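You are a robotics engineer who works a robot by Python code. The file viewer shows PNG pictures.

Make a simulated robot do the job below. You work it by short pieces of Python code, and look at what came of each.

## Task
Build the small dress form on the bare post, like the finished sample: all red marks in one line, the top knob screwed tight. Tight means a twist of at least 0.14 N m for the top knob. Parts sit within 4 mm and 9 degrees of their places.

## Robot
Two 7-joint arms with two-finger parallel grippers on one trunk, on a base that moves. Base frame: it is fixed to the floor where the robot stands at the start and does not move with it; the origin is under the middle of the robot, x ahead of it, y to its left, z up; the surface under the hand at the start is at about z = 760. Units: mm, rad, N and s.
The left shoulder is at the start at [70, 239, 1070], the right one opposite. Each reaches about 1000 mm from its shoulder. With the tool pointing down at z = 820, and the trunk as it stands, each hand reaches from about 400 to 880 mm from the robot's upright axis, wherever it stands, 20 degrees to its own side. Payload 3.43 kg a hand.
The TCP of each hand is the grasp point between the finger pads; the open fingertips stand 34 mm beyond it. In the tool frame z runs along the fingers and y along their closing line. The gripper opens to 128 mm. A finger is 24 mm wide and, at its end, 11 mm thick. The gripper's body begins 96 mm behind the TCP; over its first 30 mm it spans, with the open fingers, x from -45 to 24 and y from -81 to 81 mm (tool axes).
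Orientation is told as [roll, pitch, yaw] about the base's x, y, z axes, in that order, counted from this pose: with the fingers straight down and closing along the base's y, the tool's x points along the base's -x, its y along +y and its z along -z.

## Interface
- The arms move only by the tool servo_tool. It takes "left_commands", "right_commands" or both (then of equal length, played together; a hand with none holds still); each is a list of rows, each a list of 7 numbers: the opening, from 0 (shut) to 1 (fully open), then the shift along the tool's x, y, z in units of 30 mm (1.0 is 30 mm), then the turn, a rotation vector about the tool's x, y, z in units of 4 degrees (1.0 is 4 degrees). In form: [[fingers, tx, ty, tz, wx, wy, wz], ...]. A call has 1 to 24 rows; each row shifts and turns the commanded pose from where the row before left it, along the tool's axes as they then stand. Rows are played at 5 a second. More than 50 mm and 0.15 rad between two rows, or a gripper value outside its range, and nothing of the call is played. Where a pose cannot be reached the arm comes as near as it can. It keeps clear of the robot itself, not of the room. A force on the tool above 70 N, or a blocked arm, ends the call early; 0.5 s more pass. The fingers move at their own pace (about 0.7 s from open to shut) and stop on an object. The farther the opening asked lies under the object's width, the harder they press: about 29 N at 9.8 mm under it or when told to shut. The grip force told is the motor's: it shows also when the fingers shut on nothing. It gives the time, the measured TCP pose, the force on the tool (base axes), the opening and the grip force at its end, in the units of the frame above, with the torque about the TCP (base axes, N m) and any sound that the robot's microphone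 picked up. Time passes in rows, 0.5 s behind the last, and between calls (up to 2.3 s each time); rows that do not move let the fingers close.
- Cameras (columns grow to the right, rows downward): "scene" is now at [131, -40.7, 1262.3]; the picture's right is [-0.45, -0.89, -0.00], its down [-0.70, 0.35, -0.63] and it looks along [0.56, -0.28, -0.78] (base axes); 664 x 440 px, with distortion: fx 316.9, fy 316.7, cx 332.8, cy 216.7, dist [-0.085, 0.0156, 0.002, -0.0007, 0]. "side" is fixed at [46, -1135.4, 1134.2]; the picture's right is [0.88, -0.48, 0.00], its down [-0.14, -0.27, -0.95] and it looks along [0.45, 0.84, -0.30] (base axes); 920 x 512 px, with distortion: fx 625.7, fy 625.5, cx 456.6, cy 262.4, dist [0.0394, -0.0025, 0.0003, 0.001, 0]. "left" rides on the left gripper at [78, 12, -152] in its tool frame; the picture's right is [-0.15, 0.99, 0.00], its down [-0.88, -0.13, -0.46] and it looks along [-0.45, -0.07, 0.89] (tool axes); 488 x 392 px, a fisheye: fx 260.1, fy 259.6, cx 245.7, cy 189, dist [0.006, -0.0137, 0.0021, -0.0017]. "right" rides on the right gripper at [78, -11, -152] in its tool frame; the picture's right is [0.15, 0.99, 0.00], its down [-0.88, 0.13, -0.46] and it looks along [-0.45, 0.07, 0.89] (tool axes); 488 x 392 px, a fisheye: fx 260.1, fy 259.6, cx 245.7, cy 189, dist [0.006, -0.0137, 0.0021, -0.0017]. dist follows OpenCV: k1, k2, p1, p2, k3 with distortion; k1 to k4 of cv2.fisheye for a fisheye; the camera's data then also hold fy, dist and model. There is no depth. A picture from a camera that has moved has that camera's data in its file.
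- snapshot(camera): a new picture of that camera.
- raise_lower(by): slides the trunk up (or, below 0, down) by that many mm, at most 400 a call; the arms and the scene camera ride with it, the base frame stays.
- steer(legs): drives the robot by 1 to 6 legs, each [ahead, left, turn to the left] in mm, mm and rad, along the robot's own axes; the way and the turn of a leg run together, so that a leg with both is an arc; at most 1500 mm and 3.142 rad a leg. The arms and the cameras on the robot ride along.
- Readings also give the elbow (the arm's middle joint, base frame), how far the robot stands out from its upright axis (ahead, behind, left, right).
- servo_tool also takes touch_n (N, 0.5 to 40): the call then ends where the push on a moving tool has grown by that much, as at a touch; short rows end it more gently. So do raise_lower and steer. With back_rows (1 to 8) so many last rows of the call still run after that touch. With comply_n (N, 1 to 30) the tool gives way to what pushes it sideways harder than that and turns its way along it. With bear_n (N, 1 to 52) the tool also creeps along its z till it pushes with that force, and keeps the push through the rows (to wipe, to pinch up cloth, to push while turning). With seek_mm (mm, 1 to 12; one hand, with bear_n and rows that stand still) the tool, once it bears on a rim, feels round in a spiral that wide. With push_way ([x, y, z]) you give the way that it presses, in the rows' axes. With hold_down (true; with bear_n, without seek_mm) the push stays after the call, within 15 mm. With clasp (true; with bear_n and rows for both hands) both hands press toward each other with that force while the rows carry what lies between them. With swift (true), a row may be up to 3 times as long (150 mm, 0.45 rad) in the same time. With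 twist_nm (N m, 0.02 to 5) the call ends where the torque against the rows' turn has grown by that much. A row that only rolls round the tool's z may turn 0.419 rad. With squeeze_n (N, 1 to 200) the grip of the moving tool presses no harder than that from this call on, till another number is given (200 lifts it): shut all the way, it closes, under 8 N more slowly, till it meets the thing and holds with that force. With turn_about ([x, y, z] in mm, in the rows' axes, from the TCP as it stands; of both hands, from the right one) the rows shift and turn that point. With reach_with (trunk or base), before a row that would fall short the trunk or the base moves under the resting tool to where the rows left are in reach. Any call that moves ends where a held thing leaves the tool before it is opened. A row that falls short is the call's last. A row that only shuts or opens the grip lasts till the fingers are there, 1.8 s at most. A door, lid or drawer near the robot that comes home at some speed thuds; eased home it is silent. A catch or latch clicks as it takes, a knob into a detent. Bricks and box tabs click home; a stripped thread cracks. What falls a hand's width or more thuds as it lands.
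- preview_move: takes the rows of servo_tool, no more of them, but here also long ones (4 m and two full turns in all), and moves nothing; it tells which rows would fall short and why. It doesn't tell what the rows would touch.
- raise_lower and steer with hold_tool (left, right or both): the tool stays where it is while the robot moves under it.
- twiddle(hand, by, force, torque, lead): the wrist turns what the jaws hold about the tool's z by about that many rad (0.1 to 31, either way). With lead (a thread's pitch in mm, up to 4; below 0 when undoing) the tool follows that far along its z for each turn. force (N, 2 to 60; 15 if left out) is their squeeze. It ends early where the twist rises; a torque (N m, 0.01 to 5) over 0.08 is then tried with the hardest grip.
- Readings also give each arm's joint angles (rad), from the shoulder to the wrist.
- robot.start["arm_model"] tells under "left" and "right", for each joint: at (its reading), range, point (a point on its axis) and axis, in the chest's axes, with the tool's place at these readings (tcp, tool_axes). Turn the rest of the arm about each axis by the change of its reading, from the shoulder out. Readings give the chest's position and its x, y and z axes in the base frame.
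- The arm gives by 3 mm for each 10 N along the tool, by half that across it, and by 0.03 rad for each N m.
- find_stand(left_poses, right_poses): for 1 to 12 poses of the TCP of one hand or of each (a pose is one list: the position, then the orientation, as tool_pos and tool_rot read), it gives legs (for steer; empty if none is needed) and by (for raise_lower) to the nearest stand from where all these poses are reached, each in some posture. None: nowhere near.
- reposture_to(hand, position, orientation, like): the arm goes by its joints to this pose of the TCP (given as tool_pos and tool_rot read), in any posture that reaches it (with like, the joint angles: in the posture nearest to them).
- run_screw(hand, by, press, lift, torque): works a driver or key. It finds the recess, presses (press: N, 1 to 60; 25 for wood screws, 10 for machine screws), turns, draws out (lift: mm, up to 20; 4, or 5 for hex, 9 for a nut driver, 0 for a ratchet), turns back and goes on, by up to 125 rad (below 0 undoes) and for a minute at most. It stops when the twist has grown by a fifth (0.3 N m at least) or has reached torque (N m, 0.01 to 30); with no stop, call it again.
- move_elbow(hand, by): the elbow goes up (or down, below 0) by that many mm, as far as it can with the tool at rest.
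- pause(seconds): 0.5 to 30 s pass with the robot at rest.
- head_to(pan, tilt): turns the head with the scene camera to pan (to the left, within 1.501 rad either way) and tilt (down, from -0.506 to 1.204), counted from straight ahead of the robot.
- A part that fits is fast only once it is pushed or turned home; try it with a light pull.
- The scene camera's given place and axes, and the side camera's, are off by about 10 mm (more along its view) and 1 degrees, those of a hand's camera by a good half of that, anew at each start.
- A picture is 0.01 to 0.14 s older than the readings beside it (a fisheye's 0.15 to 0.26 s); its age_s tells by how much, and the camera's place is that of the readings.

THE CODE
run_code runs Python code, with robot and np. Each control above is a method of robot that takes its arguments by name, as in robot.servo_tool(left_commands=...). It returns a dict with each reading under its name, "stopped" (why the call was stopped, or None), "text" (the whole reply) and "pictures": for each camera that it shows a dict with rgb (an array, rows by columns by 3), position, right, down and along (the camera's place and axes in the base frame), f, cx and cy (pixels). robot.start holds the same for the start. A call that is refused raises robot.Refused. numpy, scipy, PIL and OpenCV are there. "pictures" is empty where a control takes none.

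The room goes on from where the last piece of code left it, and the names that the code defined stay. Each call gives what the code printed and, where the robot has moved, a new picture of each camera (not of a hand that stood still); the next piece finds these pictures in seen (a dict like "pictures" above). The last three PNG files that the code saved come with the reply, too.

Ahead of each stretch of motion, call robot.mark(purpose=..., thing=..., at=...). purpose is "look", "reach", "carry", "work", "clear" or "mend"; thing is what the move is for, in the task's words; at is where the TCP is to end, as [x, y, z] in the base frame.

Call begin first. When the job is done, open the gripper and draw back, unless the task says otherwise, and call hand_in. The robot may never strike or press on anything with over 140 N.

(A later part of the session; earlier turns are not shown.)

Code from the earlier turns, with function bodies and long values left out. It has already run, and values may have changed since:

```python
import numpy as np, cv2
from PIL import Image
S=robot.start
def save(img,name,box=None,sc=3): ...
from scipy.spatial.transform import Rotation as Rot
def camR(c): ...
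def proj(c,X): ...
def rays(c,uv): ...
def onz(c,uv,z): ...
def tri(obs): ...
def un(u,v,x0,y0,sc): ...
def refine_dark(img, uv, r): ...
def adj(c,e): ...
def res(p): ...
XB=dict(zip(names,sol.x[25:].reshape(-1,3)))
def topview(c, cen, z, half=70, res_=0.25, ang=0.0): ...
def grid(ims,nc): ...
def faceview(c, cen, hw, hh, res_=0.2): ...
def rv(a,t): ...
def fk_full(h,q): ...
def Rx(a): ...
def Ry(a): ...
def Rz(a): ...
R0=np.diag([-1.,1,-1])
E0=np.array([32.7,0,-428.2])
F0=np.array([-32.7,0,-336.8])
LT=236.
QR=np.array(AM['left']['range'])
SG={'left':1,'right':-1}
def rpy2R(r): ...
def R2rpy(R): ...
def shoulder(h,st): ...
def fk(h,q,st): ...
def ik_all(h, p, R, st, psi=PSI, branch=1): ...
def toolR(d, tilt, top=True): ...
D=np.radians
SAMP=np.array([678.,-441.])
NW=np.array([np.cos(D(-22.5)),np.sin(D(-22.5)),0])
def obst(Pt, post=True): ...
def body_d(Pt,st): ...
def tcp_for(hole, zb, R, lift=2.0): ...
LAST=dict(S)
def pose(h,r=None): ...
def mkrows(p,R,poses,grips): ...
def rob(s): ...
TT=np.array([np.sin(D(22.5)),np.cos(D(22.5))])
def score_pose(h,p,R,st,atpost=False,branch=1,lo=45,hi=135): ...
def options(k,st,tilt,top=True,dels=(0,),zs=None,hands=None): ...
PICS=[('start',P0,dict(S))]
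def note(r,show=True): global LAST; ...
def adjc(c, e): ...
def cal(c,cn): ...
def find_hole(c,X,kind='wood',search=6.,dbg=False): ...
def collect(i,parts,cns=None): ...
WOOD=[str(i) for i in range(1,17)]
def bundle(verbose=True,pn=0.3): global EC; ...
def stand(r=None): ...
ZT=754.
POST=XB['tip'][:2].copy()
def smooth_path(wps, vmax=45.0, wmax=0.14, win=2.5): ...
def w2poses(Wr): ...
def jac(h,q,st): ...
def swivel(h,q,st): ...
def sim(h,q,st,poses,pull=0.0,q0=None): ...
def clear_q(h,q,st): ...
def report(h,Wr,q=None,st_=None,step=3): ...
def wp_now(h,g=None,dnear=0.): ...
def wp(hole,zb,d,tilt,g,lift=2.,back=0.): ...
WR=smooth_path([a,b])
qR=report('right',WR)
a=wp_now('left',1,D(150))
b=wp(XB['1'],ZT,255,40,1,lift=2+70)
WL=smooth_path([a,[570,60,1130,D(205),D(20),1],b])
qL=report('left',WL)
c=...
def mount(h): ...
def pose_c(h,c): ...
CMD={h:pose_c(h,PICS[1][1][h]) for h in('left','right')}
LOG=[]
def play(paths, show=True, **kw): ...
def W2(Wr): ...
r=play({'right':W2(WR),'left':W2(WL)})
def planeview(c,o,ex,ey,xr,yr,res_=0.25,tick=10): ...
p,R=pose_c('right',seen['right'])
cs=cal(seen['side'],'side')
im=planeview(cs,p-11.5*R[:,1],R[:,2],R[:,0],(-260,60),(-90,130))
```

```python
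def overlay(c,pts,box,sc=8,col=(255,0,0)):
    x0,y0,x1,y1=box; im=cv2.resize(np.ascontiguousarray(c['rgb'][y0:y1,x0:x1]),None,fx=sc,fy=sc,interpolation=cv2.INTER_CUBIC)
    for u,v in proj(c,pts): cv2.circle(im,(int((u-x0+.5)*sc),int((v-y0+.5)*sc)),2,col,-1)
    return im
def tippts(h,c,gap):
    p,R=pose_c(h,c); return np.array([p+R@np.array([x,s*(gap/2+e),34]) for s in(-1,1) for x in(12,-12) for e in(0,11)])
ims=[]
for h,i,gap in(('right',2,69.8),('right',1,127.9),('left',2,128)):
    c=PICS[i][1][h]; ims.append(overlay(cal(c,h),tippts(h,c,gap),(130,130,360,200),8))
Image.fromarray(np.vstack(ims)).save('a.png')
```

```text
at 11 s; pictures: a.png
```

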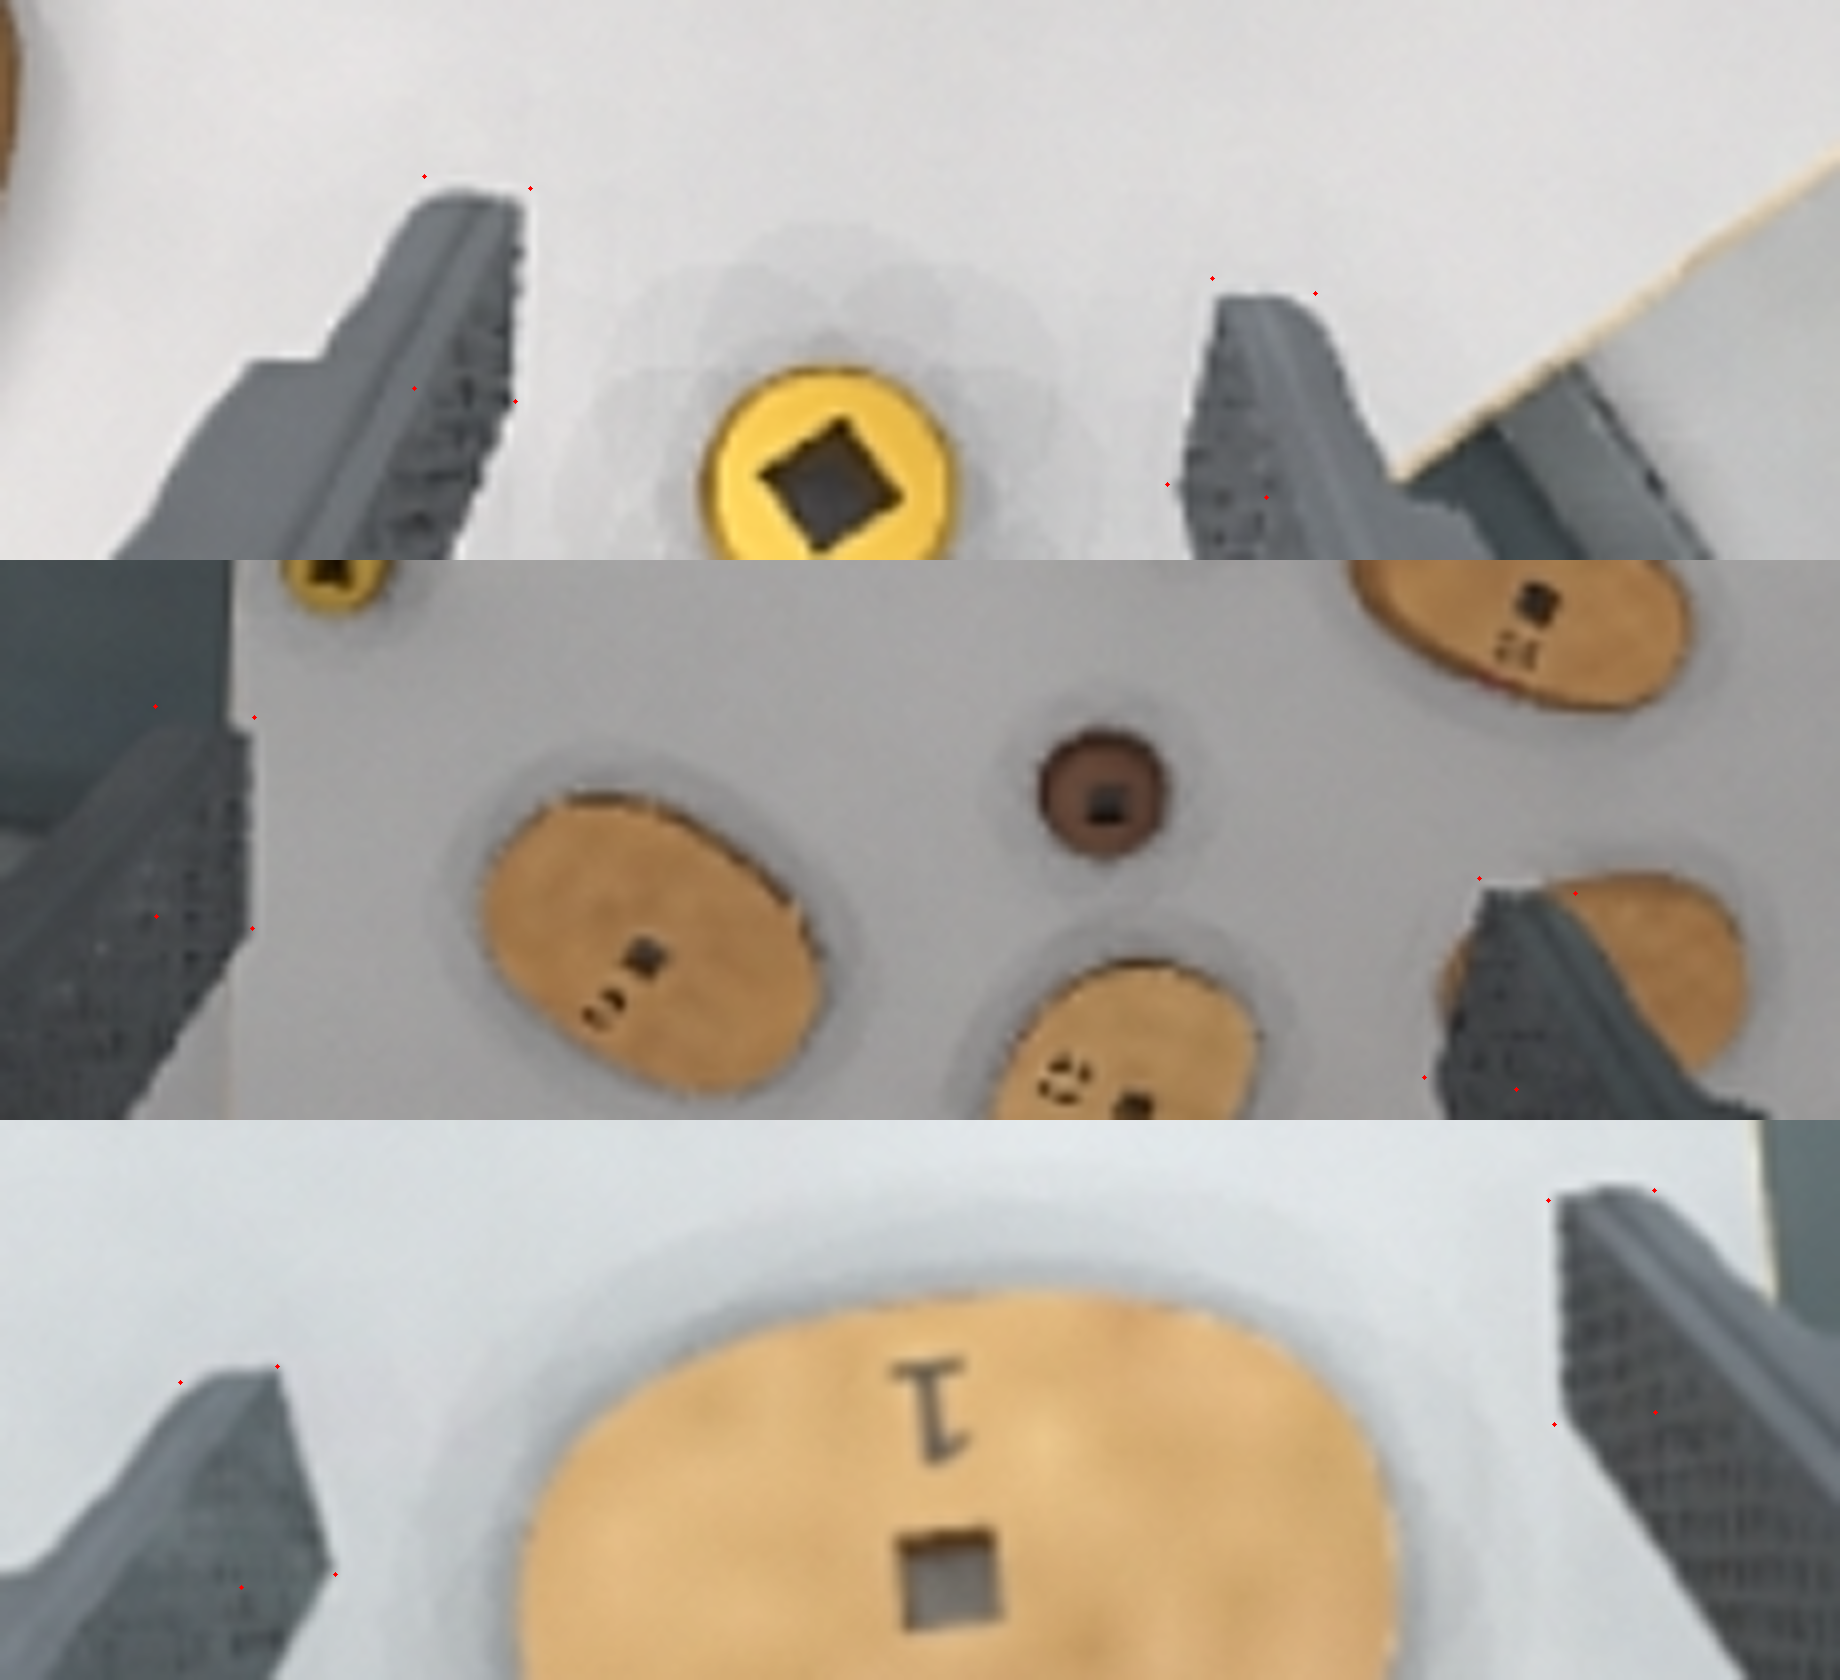

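```python
ZT=758.5; POST=XB['tip'][:2].copy(); ZTIP=XB['tip'][2]
ZB={'collar':ZT+25,'plate':ZT+50,'cap':ZT+57+240}; ZB.update({str(i):ZT+57+15*(i-1) for i in range(1,17)})
def obst(Pt,post=True):
    def cyl(c,r,zt): 
        dr=np.maximum(np.hypot(Pt[...,0]-c[0],Pt[...,1]-c[1])-r,0); dz=np.maximum(Pt[...,2]-zt,0); return np.hypot(dr,dz)
    d=np.minimum(np.minimum(cyl(SAMP,62,1030),cyl(SAMP,22,1105)),957-Pt@NW)
    if post: d=np.minimum(d,cyl(POST,8,1086))
    return d
HANDPTS=np.array([[x,y,z] for x in(-24,24) for y in(-85,-40,0,40,85) for z in(-96,-126,-160)]+[[-45,y,z] for y in (-40,0,40) for z in(-96,-126,-160)]+[[x,y,z] for x,z in ((66,-158),(90,-146),(101,-168)) for y in(-25,-12,0,12,25)]+[[x,y,z] for x in(-12,12) for y in(-80,80) for z in(34,-30)],float)
print(XB['collar'],find_hole(cal(seen['right'],'right'),XB['collar']))
print(XB['1'],find_hole(cal(seen['left'],'left'),XB['1']))
for h,W_ in(('right',WR),('left',WL)):
    q0=np.array(PICS[1][2][h+'_joint angles']); print(LAST[h+'_joint angles'])
    for pull,qq in((0.01,q0),(0.03,q0),(0.1,q0),(0.01,QR.mean(1)),(0.03,QR.mean(1))):
        print('  ',pull,sim(h,q0,stand(),w2poses(W_),pull,qq)[-1].round(2))
b=wp_now('right')
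for dp,dq in((27,120),(12,105),(0,92)):
    c=[b,wp(XB['collar'],ZT,dp,40,0.55,lift=6),wp(XB['collar'],ZT+90,dp,40,0.),wp(POST+[-20,-110],1100,dq-10,40,0.),wp(POST,1100,dq,40,0.),wp(POST,785,dq,40,0.)]
    W_=smooth_path(c); print(dp,dq); report('right',W_,step=4)
    print(robot.preview_move(right_commands=mkrows(*CMD['right'],w2poses(np.array(c[1:])),[1]*5))['text'])
```

```text
[ 261.966 -684.289  783.129] (array([233.39, 190.22]), array([ 261.845, -684.402,  783.129]), np.float64(162.1875), np.float64(-21.24315210559143))
[470.273  60.921 773.195] (array([248.074, 186.718]), array([470.115,  61.021, 773.195]), np.float64(157.4375), np.float64(-15.059809730034907))
[-0.792, 1.599, 0.159, 1.466, -0.55, 0.738, -1.632]
   0.01 [-0.88  1.65  0.19  1.44 -0.44  0.73 -1.71  0.  ]
   0.03 [-0.87  1.65  0.16  1.44 -0.42  0.72 -1.72  0.  ]
   0.1 [-0.85  1.66  0.13  1.44 -0.4   0.72 -1.74  0.  ]
   0.01 [-0.87  1.65  0.17  1.44 -0.42  0.72 -1.72  0.  ]
   0.03 [-0.86  1.66  0.14  1.44 -0.4   0.72 -1.74  0.  ]
[1.189, 1.171, -1.82, 2.356, -1.96, 0.588, -0.251]
   0.01 [ 0.86  1.17 -1.43  2.34 -1.89  0.73 -0.36  0.  ]
   0.03 [ 0.89  1.17 -1.46  2.34 -1.89  0.72 -0.35  0.  ]
   0.1 [ 0.89  1.17 -1.45  2.34 -1.89  0.72 -0.36  0.  ]
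   0.01 [ 0.76  1.16 -1.3   2.34 -1.88  0.78 -0.38  0.  ]
   0.03 [ 0.62  1.14 -1.13  2.34 -1.87  0.84 -0.41  0.  ]
27 120
0 [ 247. -690.  842.] [27. 40.] [-0.92  1.69  0.15  1.44 -0.31  0.7  -1.8 ] e0.000 sw131 [419. 384.]
4 [ 259. -669.  892.] [31. 40.] [-0.39  1.67 -0.22  1.53 -0.53  0.77 -1.62] e0.000 sw122 [419. 379.]
8 [ 326. -536.  976.] [57. 40.] [-0.63  1.87  0.14  1.78 -0.56  0.88 -1.63] e0.000 sw121 [339. 228.]
12 [ 395. -398. 1057.] [84. 40.] [-0.81  2.2   0.45  1.86 -0.42  0.99 -1.73] e0.000 sw125 [231. 145.]
16 [ 461. -257. 1130.] [110.  40.] [-1.01  2.48  0.92  1.76 -0.43  1.22 -1.68] e0.000 sw119 [190.  75.]
20 [ 485. -153. 1070.] [120.  40.] [-1.01  2.48  0.92  2.   -0.5   0.95 -1.7 ] e0.307 sw119 [145.   8.]
24 [ 485. -153.  895.] [120.  40.] [-1.01  2.48  0.62  2.13 -0.57  0.62 -1.87] e0.570 sw131 [138.  25.]
27 [ 485. -153.  821.] [120.  40.] [-1.01  2.48  0.54  2.18 -0.69  0.51 -1.8 ] e0.726 sw133 [149.  42.]
right hand would fall short: row 4, 5 (row 4: joint 1, 2 at its end (1 is at the shoulder); short by 41.0 mm and 0.052 rad; another posture of the arm reaches the last pose; with reach_with the robot looks for a place from which the rows are in reach)
12 105
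0 [ 247. -689.  845.] [25. 40.] [-0.86  1.64  0.16  1.46 -0.45  0.69 -1.68] e0.000 sw125 [419. 385.]
4 [ 252. -677.  874.] [14. 40.] [-0.95  1.41  0.56  1.66 -1.07  0.7  -1.04] e0.000 sw104 [419. 380.]
8 [ 316. -550.  966.] [39. 40.] [-0.93  1.54  0.7   1.9  -1.06  0.9  -1.04] e0.000 sw99 [365. 263.]
12 [ 386. -409. 1050.] [67. 40.] [-0.95  1.91  0.78  1.99 -0.8   0.94 -1.19] e0.000 sw106 [260. 146.]
16 [ 454. -266. 1127.] [93. 40.] [-1.03  2.33  1.    1.89 -0.56  1.07 -1.37] e0.000 sw111 [208. 101.]
20 [ 481. -155. 1076.] [105.  40.] [-1.08  2.52  0.97  1.97 -0.53  0.87 -1.46] e0.131 sw118 [123.  46.]
24 [ 481. -155.  898.] [105.  40.] [-1.08  2.52  0.62  2.1  -0.51  0.5  -1.73] e0.412 sw132 [122.  25.]
27 [ 481. -155.  821.] [105.  40.] [-1.08  2.52  0.51  2.13 -0.5   0.4  -1.82] e0.581 sw136 [144.  41.]
right hand would fall short: row 5 (row 5: joint 1, 2 at its end (1 is at the shoulder); short by 304.0 mm and 0.0 rad; another posture of the arm reaches the last pose; with reach_with the robot looks for a place from which the rows are in reach)
0 92
0 [ 247. -689.  848.] [25. 40.] [-0.83  1.62  0.16  1.47 -0.49  0.7  -1.65] e0.000 sw124 [419. 385.]
4 [ 246. -685.  823.] [ 2. 40.] [-1.09  1.47  0.47  1.68 -1.03  0.36 -0.91] e0.000 sw117 [419. 373.]
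8 [ 285. -606.  931.] [15. 40.] [-1.08  1.39  0.81  1.93 -1.34  0.74 -0.65] e0.000 sw97 [415. 330.]
12 [ 354. -468. 1014.] [42. 40.] [-1.02  1.64  0.86  2.09 -1.15  0.85 -0.77] e0.000 sw98 [313. 194.]
16 [ 422. -331. 1096.] [69. 40.] [-1.04  2.04  1.    2.06 -0.84  0.9  -0.97] e0.000 sw104 [245. 142.]
20 [ 472. -182. 1129.] [90. 40.] [-1.12  2.43  1.15  1.98 -0.68  0.91 -1.07] e0.000 sw109 [159.  73.]
24 [ 478. -155.  982.] [92. 40.] [-1.12  2.5   0.79  2.09 -0.62  0.53 -1.36] e0.171 sw124 [96. 47.]
28 [ 478. -155.  830.] [92. 40.] [-1.12  2.5   0.53  2.15 -0.5   0.3  -1.66] e0.484 sw135 [141.  52.]
29 [ 478. -155.  821.] [92. 40.] [-1.12  2.5   0.51  2.15 -0.49  0.29 -1.69] e0.507 sw136 [144.  54.]
right hand would fall short: row 5 (row 5: joint 1, 2 at its end (1 is at the shoulder); short by 214.0 mm and 0.0 rad; another posture of the arm reaches the last pose; with reach_with the robot looks for a place from which the rows are in reach)
at 11 s; pictures: scene, side
```

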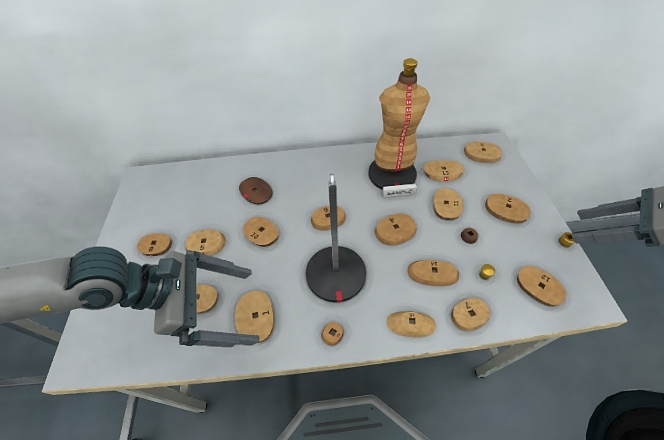

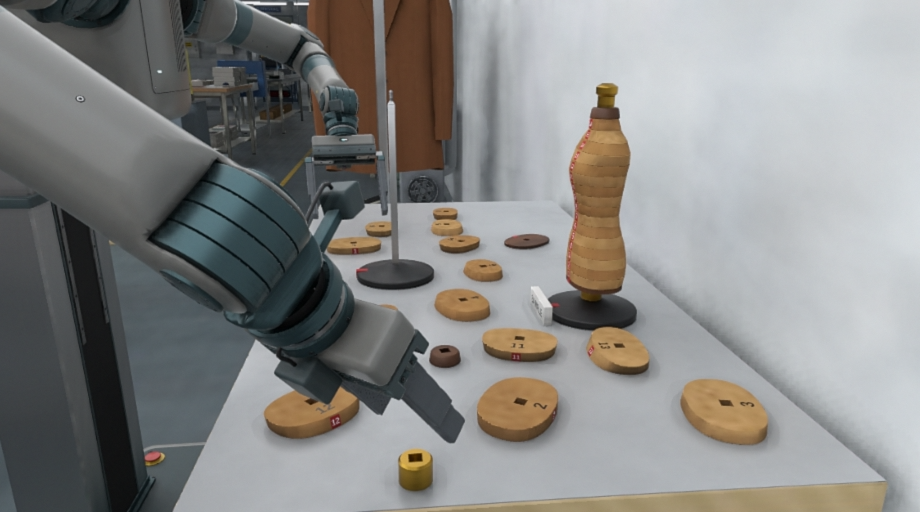

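```python
def sim_elbow(h,q,st,by):
    q=np.array(q,float); p0,R0_,El,_=fk(h,q,st); zt=El[2]+by
    for it in range(400):
        p,R,J=jac(h,q,st); El=fk(h,q,st)[2]
        g=np.array([(fk(h,q+1e-5*np.eye(7)[i],st)[2][2]-El[2])/1e-5/300 for i in range(7)])
        e=np.r_[(p0-p)/300,Rot.from_matrix(R0_@R.T).as_rotvec(),np.clip(zt-El[2],-3,3)/300]
        A=np.vstack([J,g]); dq=A.T@np.linalg.solve(A@A.T+1e-5*np.eye(7),e); q=np.clip(q+dq*min(1,0.05/(np.abs(dq).max()+1e-9)),QR[:,0]+.03,QR[:,1]-.03)
        if abs(zt-El[2])<0.5: break
    return q
for by in(-120,-200):
  q=sim_elbow('right',LAST['right_joint angles'],stand(),by); print(by,q.round(2),swivel('right',q,stand()),fk('right',q,stand())[2])
  for dp,dq in((15,104),):
    c=[b,wp(XB['collar'],ZT,dp,40,0.55,lift=6),wp(XB['collar'],ZT+90,dp,40,0.),wp(POST+[-20,-110],1100,dq-10,40,0.),wp(POST,1100,dq,40,0.),wp(POST,785,dq,40,0.)]
    W_=smooth_path(c); print(dp,dq); q2=report('right',W_,q,step=4)
    c=[c[-1],wp(POST,785,dq,40,1,back=110),wp(POST+[150,-60],900,dq-40,40,1),wp(XB['plate'],ZT,16,40,1,lift=70),wp(XB['plate'],ZT,16,40,1),wp(XB['plate'],ZT+80,16,40,1),wp(POST+[130,-30],1100,55,40,0.),wp(POST,1100,67.5,40,0.),wp(POST,810,67.5,40,0.)]
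    print('plate'); q2=report('right',smooth_path(c),q2,step=3)
```

```text
-120 [-0.36  1.25  0.2   1.47 -1.18  1.07 -1.28] 87.57817665560631 [-152.135 -553.696 1108.036]
15 104
0 [ 247. -689.  844.] [25. 40.] [-0.35  1.24  0.18  1.46 -1.19  1.05 -1.25] e0.000 sw88 [419. 385.]
4 [ 255. -672.  884.] [18. 40.] [-0.6   1.28  0.42  1.65 -1.25  0.93 -1.  ] e0.000 sw90 [419. 381.]
8 [ 320. -541.  972.] [42. 40.] [-0.51  1.57  0.27  1.89 -1.02  0.92 -1.09] e0.000 sw100 [357. 251.]
12 [ 390. -402. 1054.] [68. 40.] [-0.77  2.04  0.49  1.99 -0.62  0.84 -1.37] e0.000 sw117 [256. 144.]
16 [ 456. -261. 1129.] [93. 40.] [-0.91  2.41  0.8   1.89 -0.41  0.99 -1.51] e0.000 sw121 [209.  98.]
20 [ 481. -155. 1072.] [104.  40.] [-1.09  2.52  0.97  1.97 -0.54  0.85 -1.44] e0.124 sw118 [119.  48.]
24 [ 481. -155.  896.] [104.  40.] [-1.09  2.52  0.62  2.1  -0.51  0.49 -1.72] e0.405 sw131 [122.  26.]
27 [ 481. -155.  821.] [104.  40.] [-1.09  2.52  0.51  2.13 -0.49  0.39 -1.81] e0.570 sw136 [143.  41.]
plate
0 [ 482. -161.  828.] [104.  40.] [-1.09  2.52  0.51  2.12 -0.48  0.4  -1.83] e0.547 sw136 [144.  43.]
3 [ 508. -216.  900.] [100.  40.] [-1.09  2.52  0.57  1.97 -0.39  0.56 -1.84] e0.345 sw134 [155.  83.]
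6 [ 576. -217.  925.] [79. 40.] [-1.09  2.52  0.62  1.94 -0.36  0.4  -1.53] e0.334 sw132 [132.  62.]
9 [ 655. -186.  922.] [55. 40.] [-1.09  2.52  0.69  1.99 -0.92  0.18 -0.64] e0.480 sw129 [133.  48.]
12 [ 744. -116.  886.] [31. 40.] [-1.09  2.52  0.76  2.03 -2.02  0.2   0.78] e0.842 sw126 [129.  65.]
15 [801. -70. 828.] [16. 40.] [-1.09  2.52  0.72  1.99 -2.4   0.13  1.33] e1.179 sw128 [126.  46.]
18 [781. -81. 897.] [20. 40.] [-1.09  2.52  0.79  1.99 -2.22  0.18  1.12] e0.988 sw125 [140.  63.]
21 [ 706. -123.  997.] [34. 40.] [-1.09  2.52  0.87  2.04 -1.88  0.27  0.65] e0.560 sw121 [121.  51.]
24 [ 629. -165. 1096.] [49. 40.] [-1.09  2.52  1.03  1.97 -1.23  0.45 -0.1 ] e0.181 sw115 [144.  52.]
27 [ 521. -165. 1135.] [63. 40.] [-1.07  2.46  1.14  2.07 -1.04  0.64 -0.36] e0.000 sw110 [148.  27.]
30 [ 471. -154. 1055.] [67. 40.] [-1.1   2.47  0.95  2.21 -1.18  0.44 -0.37] e0.000 sw117 [87. 72.]
33 [ 471. -154.  922.] [67. 40.] [-1.1   2.53  0.6   2.23 -1.24  0.11 -0.51] e0.197 sw132 [102.  68.]
36 [ 471. -154.  846.] [67. 40.] [-1.1   2.53  0.48  2.23 -0.86  0.02 -0.96] e0.383 sw138 [132.  79.]
-200 [-0.2   1.03  0.37  1.47 -1.47  1.35 -1.2 ] 65.41736139582646 [-136.381 -522.518 1028.036]
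15 104
0 [ 247. -689.  844.] [25. 40.] [-0.2   1.02  0.36  1.46 -1.48  1.33 -1.18] e0.000 sw65 [419. 385.]
4 [ 255. -672.  884.] [18. 40.] [-0.31  1.03  0.47  1.65 -1.53  1.27 -0.93] e0.000 sw65 [419. 381.]
8 [ 320. -541.  972.] [42. 40.] [-0.04  1.18  0.2   1.89 -1.37  1.38 -0.89] e0.000 sw68 [357. 251.]
12 [ 390. -402. 1054.] [68. 40.] [ 0.66  1.   -0.31  1.99 -1.29  1.66 -0.79] e0.000 sw55 [256. 144.]
16 [ 456. -261. 1129.] [93. 40.] [ 1.06  0.61 -0.57  1.89 -1.21  1.87 -0.73] e0.000 sw45 [209.  98.]
20 [ 481. -155. 1072.] [104.  40.] [ 1.02  0.4  -0.72  1.87 -1.34  1.83 -0.8 ] e0.000 sw46 [99. 72.]
24 [ 481. -155.  896.] [104.  40.] [ 0.76  0.43 -0.81  1.78 -1.59  1.7  -1.11] e0.000 sw48 [60. 33.]
27 [ 481. -155.  821.] [104.  40.] [ 0.68  0.42 -0.85  1.68 -1.68  1.63 -1.25] e0.000 sw49 [60. 33.]
plate
0 [ 482. -161.  828.] [104.  40.] [ 0.69  0.43 -0.85  1.68 -1.66  1.64 -1.25] e0.000 sw49 [66. 39.]
3 [ 508. -216.  900.] [100.  40.] [ 0.8   0.48 -0.77  1.66 -1.56  1.72 -1.2 ] e0.000 sw49 [67. 73.]
6 [ 576. -217.  925.] [79. 40.] [ 0.83  0.44 -0.72  1.64 -1.69  1.57 -0.89] e0.000 sw46 [68. 33.]
9 [ 655. -186.  922.] [55. 40.] [ 0.83  0.33 -0.74  1.62 -1.98  1.4  -0.5 ] e0.000 sw43 [83. 47.]
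12 [ 744. -116.  886.] [31. 40.] [ 0.83  0.09 -0.82  1.45 -2.42  1.26 -0.07] e0.000 sw37 [ 53. 116.]
15 [801. -70. 828.] [16. 40.] [ 0.82 -0.11 -0.85  1.15 -2.72  1.09  0.18] e0.000 sw32 [ -9. 116.]
18 [781. -81. 897.] [20. 40.] [ 0.86 -0.05 -0.82  1.34 -2.63  1.26  0.15] e0.000 sw33 [ 10. 127.]
21 [ 706. -123.  997.] [34. 40.] [ 0.91  0.13 -0.74  1.67 -2.32  1.51  0.  ] e0.000 sw36 [68. 77.]
24 [ 629. -165. 1096.] [49. 40.] [ 1.01  0.26 -0.6   1.84 -1.97  1.71 -0.12] e0.000 sw36 [132.  70.]
27 [ 521. -165. 1135.] [63. 40.] [ 1.01  0.34 -0.5   2.07 -1.68  1.84 -0.1 ] e0.000 sw35 [148.  27.]
30 [ 471. -154. 1055.] [67. 40.] [ 0.8   0.4  -0.51  2.21 -1.72  1.79 -0.21] e0.000 sw36 [87. 72.]
33 [ 471. -154.  922.] [67. 40.] [ 0.54  0.44 -0.58  2.14 -1.92  1.62 -0.47] e0.000 sw38 [60. 33.]
36 [ 471. -154.  846.] [67. 40.] [ 0.42  0.45 -0.61  2.05 -2.01  1.51 -0.63] e0.000 sw39 [60. 33.]
at 11 s; pictures: none, as the robot has not moved
```

```python
def jac(h,q,st):
    s=SG[h]; B=Rz(st[2]); Sh=shoulder(h,st); R1=B@Ry(-q[0]); R2=R1@Rx(s*q[1]); R3=R2@Rz(s*q[2]); El=Sh+R3@E0
    R4=R3@Ry(-q[3]); W=El+R4@F0; R5=R4@Rz(s*q[4]); R6=R5@Ry(-q[5]); R=R6@Rz(s*q[6])@R0; p=W+LT*R[:,2]
    ax=np.array([-B[:,1],s*R1[:,0],s*R2[:,2],-R3[:,1],s*R4[:,2],-R5[:,1],s*R6[:,2]]); pt=np.array([Sh,Sh,Sh,El,W,W,W])
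    return p,R,np.vstack([np.cross(ax,p-pt).T/300,ax.T])
WT=np.ones(7); PULL=0.0
def sim(h,q,st,poses,wt=None,pull=None,sub=2):
    wt=WT if wt is None else wt; pull=PULL if pull is None else pull
    q=np.array(q,float); out=[]
    for p2,R2 in poses:
        for it in range(sub+2):
            p,R,J=jac(h,q,st); dR=R2@R.T; e=np.r_[(p2-p)/300,Rot.from_matrix(dR).as_rotvec()]
            if it<sub: e=e/(sub-it)
            free=1/wt
            for _ in range(3):
                Ji=(J*free).T@np.linalg.inv((J*free)@J.T+1e-5*np.eye(6)); dq=Ji@e
                if pull and it<sub: dq+=(np.eye(7)-Ji@J)@(free*pull*(QR.mean(1)-q))
                bad=((q+dq<QR[:,0]+0.03)&(dq<0))|((q+dq>QR[:,1]-0.03)&(dq>0))
                if not bad.any(): break
                free=free*(~bad)
            q=q+dq*min(1,0.3/(np.abs(dq).max()+1e-9))
        out.append(np.r_[q,np.linalg.norm(e)])
    return np.array(out)
MOVES=[(h,np.array(PICS[1][2][h+'_joint angles']),stand(),w2poses(W_),np.array(LAST[h+'_joint angles'])) for h,W_ in(('right',WR),('left',WL))]
for wt in([1]*7,[2,2,1,1,1,1,1],[2,2,2,2,1,1,1],[4,4,2,2,1,1,1],[4,4,4,4,1,1,1],[7,6,5,4,3,2,1],[10,10,10,10,1,1,1],[3,1,1,1,1,1,1],[1,1,1,1,3,3,3]):
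    print(wt,[(round(swivel(h,sim(h,q0,s_,ps,np.array(wt,float))[-1,:7],s_),1),round(swivel(h,q1,s_),1)) for h,q0,s_,ps,q1 in MOVES])
for h,q0,s_,ps,q1 in MOVES: print(swivel(h,q0,s_),fk(h,q0,s_)[2],fk(h,q1,s_)[2],fk(h,q1,s_)[0]-ps[-1][0])
```

```text
[1, 1, 1, 1, 1, 1, 1] [(np.float64(125.5), np.float64(121.2)), (np.float64(95.1), np.float64(104.6))]
[2, 2, 1, 1, 1, 1, 1] [(np.float64(127.3), np.float64(121.2)), (np.float64(100.6), np.float64(104.6))]
[2, 2, 2, 2, 1, 1, 1] [(np.float64(127.3), np.float64(121.2)), (np.float64(98.5), np.float64(104.6))]
[4, 4, 2, 2, 1, 1, 1] [(np.float64(129.9), np.float64(121.2)), (np.float64(103.5), np.float64(104.6))]
[4, 4, 4, 4, 1, 1, 1] [(np.float64(129.3), np.float64(121.2)), (np.float64(100.3), np.float64(104.6))]
[7, 6, 5, 4, 3, 2, 1] [(np.float64(127.7), np.float64(121.2)), (np.float64(100.7), np.float64(104.6))]
[10, 10, 10, 10, 1, 1, 1] [(np.float64(131.7), np.float64(121.2)), (np.float64(101.5), np.float64(104.6))]
[3, 1, 1, 1, 1, 1, 1] [(np.float64(127.5), np.float64(121.2)), (np.float64(106.6), np.float64(104.6))]
[1, 1, 1, 1, 3, 3, 3] [(np.float64(123.2), np.float64(121.2)), (np.float64(82.9), np.float64(104.6))]
101.41195968246275 [ -91.819 -548.003 1434.816] [-113.261 -590.689 1228.036] [-0.207  2.771  4.182]
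83.41936057043557 [ 582.519   97.664 1361.662] [ 516.352  542.987 1158.441] [-3.413  1.593  1.805]
at 11 s; pictures: none, as the robot has not moved
```

```python
def redmask(im):
    im=im.astype(np.float32); return (im[...,0]-np.maximum(im[...,1],im[...,2])*1.5-10).clip(0)
obs=[]; ims=[]
for i,cn in((0,'scene'),(0,'right'),(1,'scene'),(1,'right'),(2,'left'),(2,'scene')):
    c=cal(PICS[i][1][cn],cn); cen=POST+58*np.array([np.cos(D(157.5)),np.sin(D(157.5))]); z=ZT+13
    im=topview(c,cen,z,25,0.125,D(-22.5)); ims.append(im); w=redmask(im); m=w>0.4*w.max(); ys,xs=np.nonzero(m)
    sel=(ys*0.125-25)<8
    b_=-((xs[sel].mean()+.5)*0.125-25); a_=-((ys[sel].mean()+.5)*0.125-25)
    X=cen+a_*NW[:2]+b_*TT; print(i,cn,np.degrees(np.arctan2(*(X-POST)[::-1])).round(2),np.linalg.norm(X-POST).round(1))
Image.fromarray(grid(ims,3)).save('a.png')
def post_profile(c,zs,cen=None,hw=14):
    # sideways place and width of the post's outline at heights zs
    cen=POST if cen is None else cen; d=cen-c['position'][:2]; d/=np.linalg.norm(d); rt=np.array([d[1],-d[0],0]); us=np.arange(-hw,hw+.01,0.1); out=[]
    for z in zs:
        X=np.array([*cen,0])+us[None,:,None]*rt+(z+np.arange(-4,4.1,1))[:,None,None]*np.array([0,0,1.])
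        uv=proj(c,X.reshape(-1,3)).reshape(9,-1,2).astype(np.float32)
        g=cv2.remap(np.ascontiguousarray(c['rgb']).astype(np.float32),uv[...,0],uv[...,1],cv2.INTER_CUBIC).mean(0)
        gr=np.linalg.norm(np.gradient(cv2.GaussianBlur(g,(1,15),0),axis=0),axis=1); e=[]
        for sgn in(-1,1):
            k=np.where((sgn*us>3.5)&(sgn*us<11))[0]; j=k[gr[k].argmax()]; kk=np.arange(j-8,j+9); e.append((us[kk]*gr[kk]**3).sum()/(gr[kk]**3).sum())
        out.append(((e[0]+e[1])/2,e[1]-e[0]))
    return np.array(out),rt
zs=np.arange(820,1060,30)
for i,cn in((0,'scene'),(1,'scene'),(0,'side'),(2,'side'),(0,'right'),(1,'right')):
    o,rt=post_profile(cal(PICS[i][1][cn],cn),zs); print(i,cn,rt.round(2),o[:,0].round(1),o[:,1].round(1))
```

```text
0 scene 156.68 58.1
0 right 155.65 58.4
1 scene 156.83 58.3
1 right 157.67 59.6
2 left 158.01 58.3
2 scene 156.84 58.1
0 scene [-0.31 -0.95  0.  ] [-0.5 -0.7 -0.9 -0.9 -0.9 -0.6 -0.7 -0.6] [12.7 12.  12.6 12.5 11.7 12.5 12.5 12.4]
1 scene [-0.45 -0.89  0.  ] [-0.8 -0.5 -1.3 -0.4  0.2 -0.4 -0.4 -0.1] [13.3 12.4 12.7 12.1 11.6 11.9 12.6 12.3]
0 side [ 0.92 -0.39  0.  ] [ 1.   1.2  1.1 -1.1  1.1 -0.2  1.   0.9] [12.1 11.6 12.  15.9 11.3 14.1 11.  12.1]
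2 side [ 0.92 -0.39  0.  ] [ 1.   1.2 -1.6 -1.3 -1.5  0.9  1.   0.9] [12.1 11.7 17.3 16.4 16.3 12.  11.  12.1]
0 right [ 0.9  -0.44  0.  ] [ 2.1  1.8  1.6  1.6  1.5 -1.1  1.5  1.5] [12.4 12.1 12.1 12.4 12.6 17.9 12.6 12.8]
1 right [ 0.74 -0.67  0.  ] [ 1.3  2.9 -0.   0.1  0.   0.1 -0.3 -0.1] [12.5 12.3 15.4 15.3 15.  15.  15.1 15.4]
at 11 s; pictures: a.png
```

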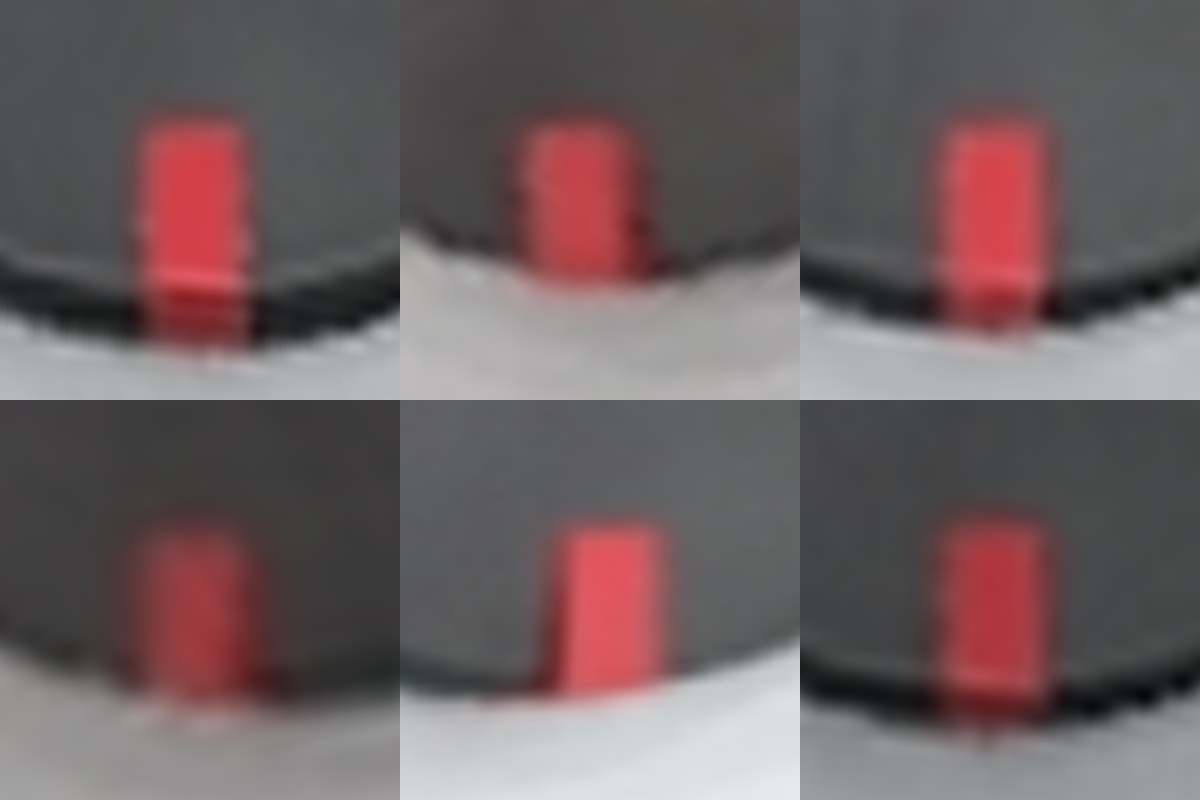

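```python
POST=np.array([478.2,-139.3]); PA=157.5
def snap(h):
    return robot.snapshot(camera=h)['pictures'][h]
def now(h):
    return pose_c(h,snap(h))
def play(paths,show=True,**kw):
    n=max(len(v[0]) for v in paths.values()); rows={}
    for h,(ps,gs) in paths.items():
        ps=list(ps)+[ps[-1]]*(n-len(ps)); gs=list(gs)+[gs[-1]]*(n-len(gs)); rows[h]=(mkrows(*CMD[h],ps,gs),ps)
    nc=int(np.ceil(n/24)); m=int(np.ceil(n/nc))
    for i in range(0,n,m):
        qb={h:np.array(LAST[h+'_joint angles']) for h in rows}
        r=robot.servo_tool(**{h+'_commands':rows[h][0][i:i+m] for h in rows},**kw); note(r,False)
        bad=r['stopped'] is not None or 'short' in r['text']
        for h in rows:
            CMD[h]=rows[h][1][min(i+m,n)-1]; pc,Rc=now(h)
            LOG.append((h,CMD[h],pose(h),(pc,Rc),r[h+'_joint angles'],bad))
            if not bad: MOVES.append((h,qb[h],stand(),rows[h][1][i:i+m],np.array(r[h+'_joint angles'])))
            if show: print(h,'t',r['time_s'],'pos',pc.round(1),'err',(pc-CMD[h][0]).round(1),'rd',(pose(h)[0]-pc).round(1),'rot',np.degrees(Rot.from_matrix(Rc@CMD[h][1].T).as_rotvec()).round(2),'F',r[h+'_ft_force'],'T',r[h+'_ft_torque'],'gap',r[h+'_finger_gap'],r[h+'_gripper_force'],'\n   q',r[h+'_joint angles'],'sw %.0f'%swivel(h,r[h+'_joint angles'],stand()),'chest z',r['chest position'][2])
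            if bad: CMD[h]=(pc,Rc)
        extra=[k for k in r if not(k.startswith(('left','right')) and 'short' not in k or k in S)]
        if bad or extra: print('NOTE',r['stopped'],{k:r[k] for k in extra})
        if bad: break
    return r
def wp_of(p,R,g,dnear):
    y=R[:,1]; d=np.arctan2(y[1],y[0])+np.pi/2; d=D(dnear)+(d-D(dnear)+np.pi)%(2*np.pi)-np.pi
    f=np.array([np.cos(d),np.sin(d),0]); return [*p,d,np.arctan2(R[:,2]@f,-R[2,2]),g]
robot.mark(purpose='reach',thing='brass collar',at=np.round(wp(XB['collar'],ZT,10,39,0,lift=6)[:3]).tolist())
r=note(robot.move_elbow(hand='right',by=-170),False); print(r['stopped'],r['right_joint angles'],r['right_elbow'],swivel('right',r['right_joint angles'],stand()))
pc,Rc=now('right'); print((pc-CMD['right'][0]).round(2),np.degrees(Rot.from_matrix(Rc@CMD['right'][1].T).as_rotvec()).round(2))
CMD['right']=(pc,Rc)
W_=smooth_path([wp_of(pc,Rc,0.55,27),wp(XB['collar'],ZT,10,39,0.4,lift=6)],vmax=20,wmax=0.1,win=2)
r=play({'right':W2(W_)})
c=cal(snap('right'),'right'); print(find_hole(c,XB['collar']))
```

```text
None [-0.789, 1.59, 0.166, 1.468, -0.571, 0.745, -1.618] [-116.7, -589.6, 1224.5] 120.48538524273238
[ 1.55 -0.12  1.75] [-0.07 -0.25 -0.23]
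right t 13.6 pos [ 246.4 -686.   797.2] err [-0.8  0.9 -1.3] rd [0.3 0.8 0.8] rot [0.25 0.1  0.1 ] F [0.1, 0.0, -0.8] T [0.01, -0.02, -0.01] gap 51.0 0.0 
   q [-0.995, 1.63, 0.176, 1.569, -0.354, 0.374, -1.593] sw 131 chest z 1237.6
(array([238.464, 175.845]), array([ 261.389, -684.644,  783.129]), np.float64(156.6875), np.float64(-21.06768586217388))
at 14 s; pictures: scene, right, side
```

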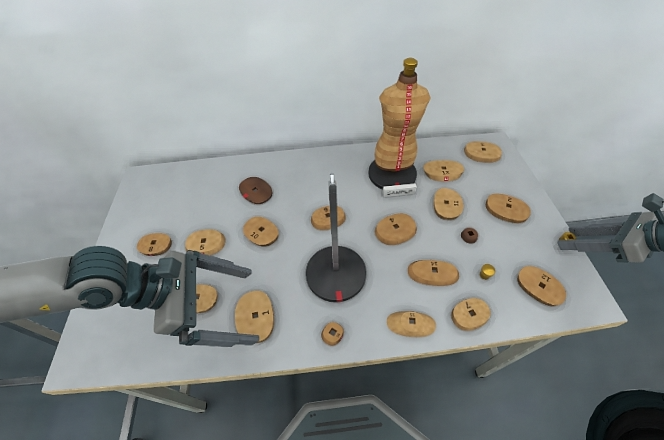

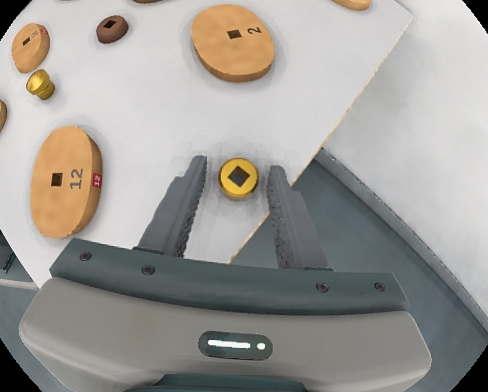

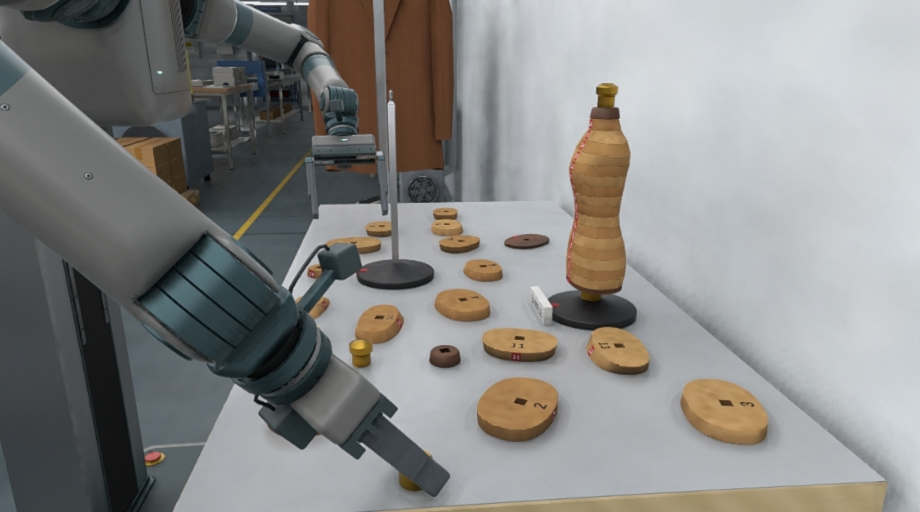

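```python
PICS.append(('collar',dict(seen),dict(LAST))); print(collect(len(PICS)-1,WOOD+['collar'],['right']))
robot.mark(purpose='reach',thing='brass collar',at=CMD['right'][0].round().tolist())
r=play({'right':([CMD['right']],[0.])},squeeze_n=15)
c=cal(snap('right'),'right'); o=find_hole(c,XB['collar']); print(o)
PG=pose_c('right',snap('right'))
robot.mark(purpose='carry',thing='brass collar',at=[270,-620,930])
a=wp_of(*CMD['right'],0,10)
W_=smooth_path([a,[a[0],a[1],a[2]+50,a[3],a[4],0],[270,-620,930,D(15),a[4],0]],vmax=40)
report('right',W_)
r=play({'right':W2(W_)})
```

```text
3
right t 15.2 pos [ 246.1 -685.5  797.2] err [-1.1  1.4 -1.2] rd [0.2 0.8 0.8] rot [0.26 0.03 0.07] F [0.7, -0.1, 0.7] T [-0.03, -0.03, 0.01] gap 31.2 13.5 
   q [-0.988, 1.627, 0.171, 1.571, -0.361, 0.372, -1.588] sw 131 chest z 1237.6
(array([237.165, 175.173]), array([ 261.326, -683.021,  783.129]), np.float64(157.9375), np.float64(-21.446458533848936))
0 [ 247. -687.  806.] [10. 39.] [-0.91  1.62  0.12  1.57 -0.42  0.38 -1.53] e0.000 sw129 [419. 383.]
3 [ 257. -657.  884.] [12. 39.] [-0.26  1.82 -0.56  1.77 -0.2   0.34 -1.63] e0.000 sw136 [419. 366.]
6 [ 270. -620.  930.] [15. 39.] [-0.19  1.93 -0.59  1.91 -0.17  0.3  -1.61] e0.000 sw137 [419. 348.]
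right t 17.8 pos [ 268.5 -617.5  930.6] err [-1.5  2.5  0.6] rd [0.9 0.2 1.6] rot [0.41 0.04 0.24] F [-0.5, 0.0, -2.4] T [0.01, 0.04, -0.01] gap 31.2 13.5 
   q [-0.178, 1.934, -0.614, 1.916, -0.152, 0.307, -1.627] sw 138 chest z 1239.0
at 18 s; pictures: scene, right, side
```

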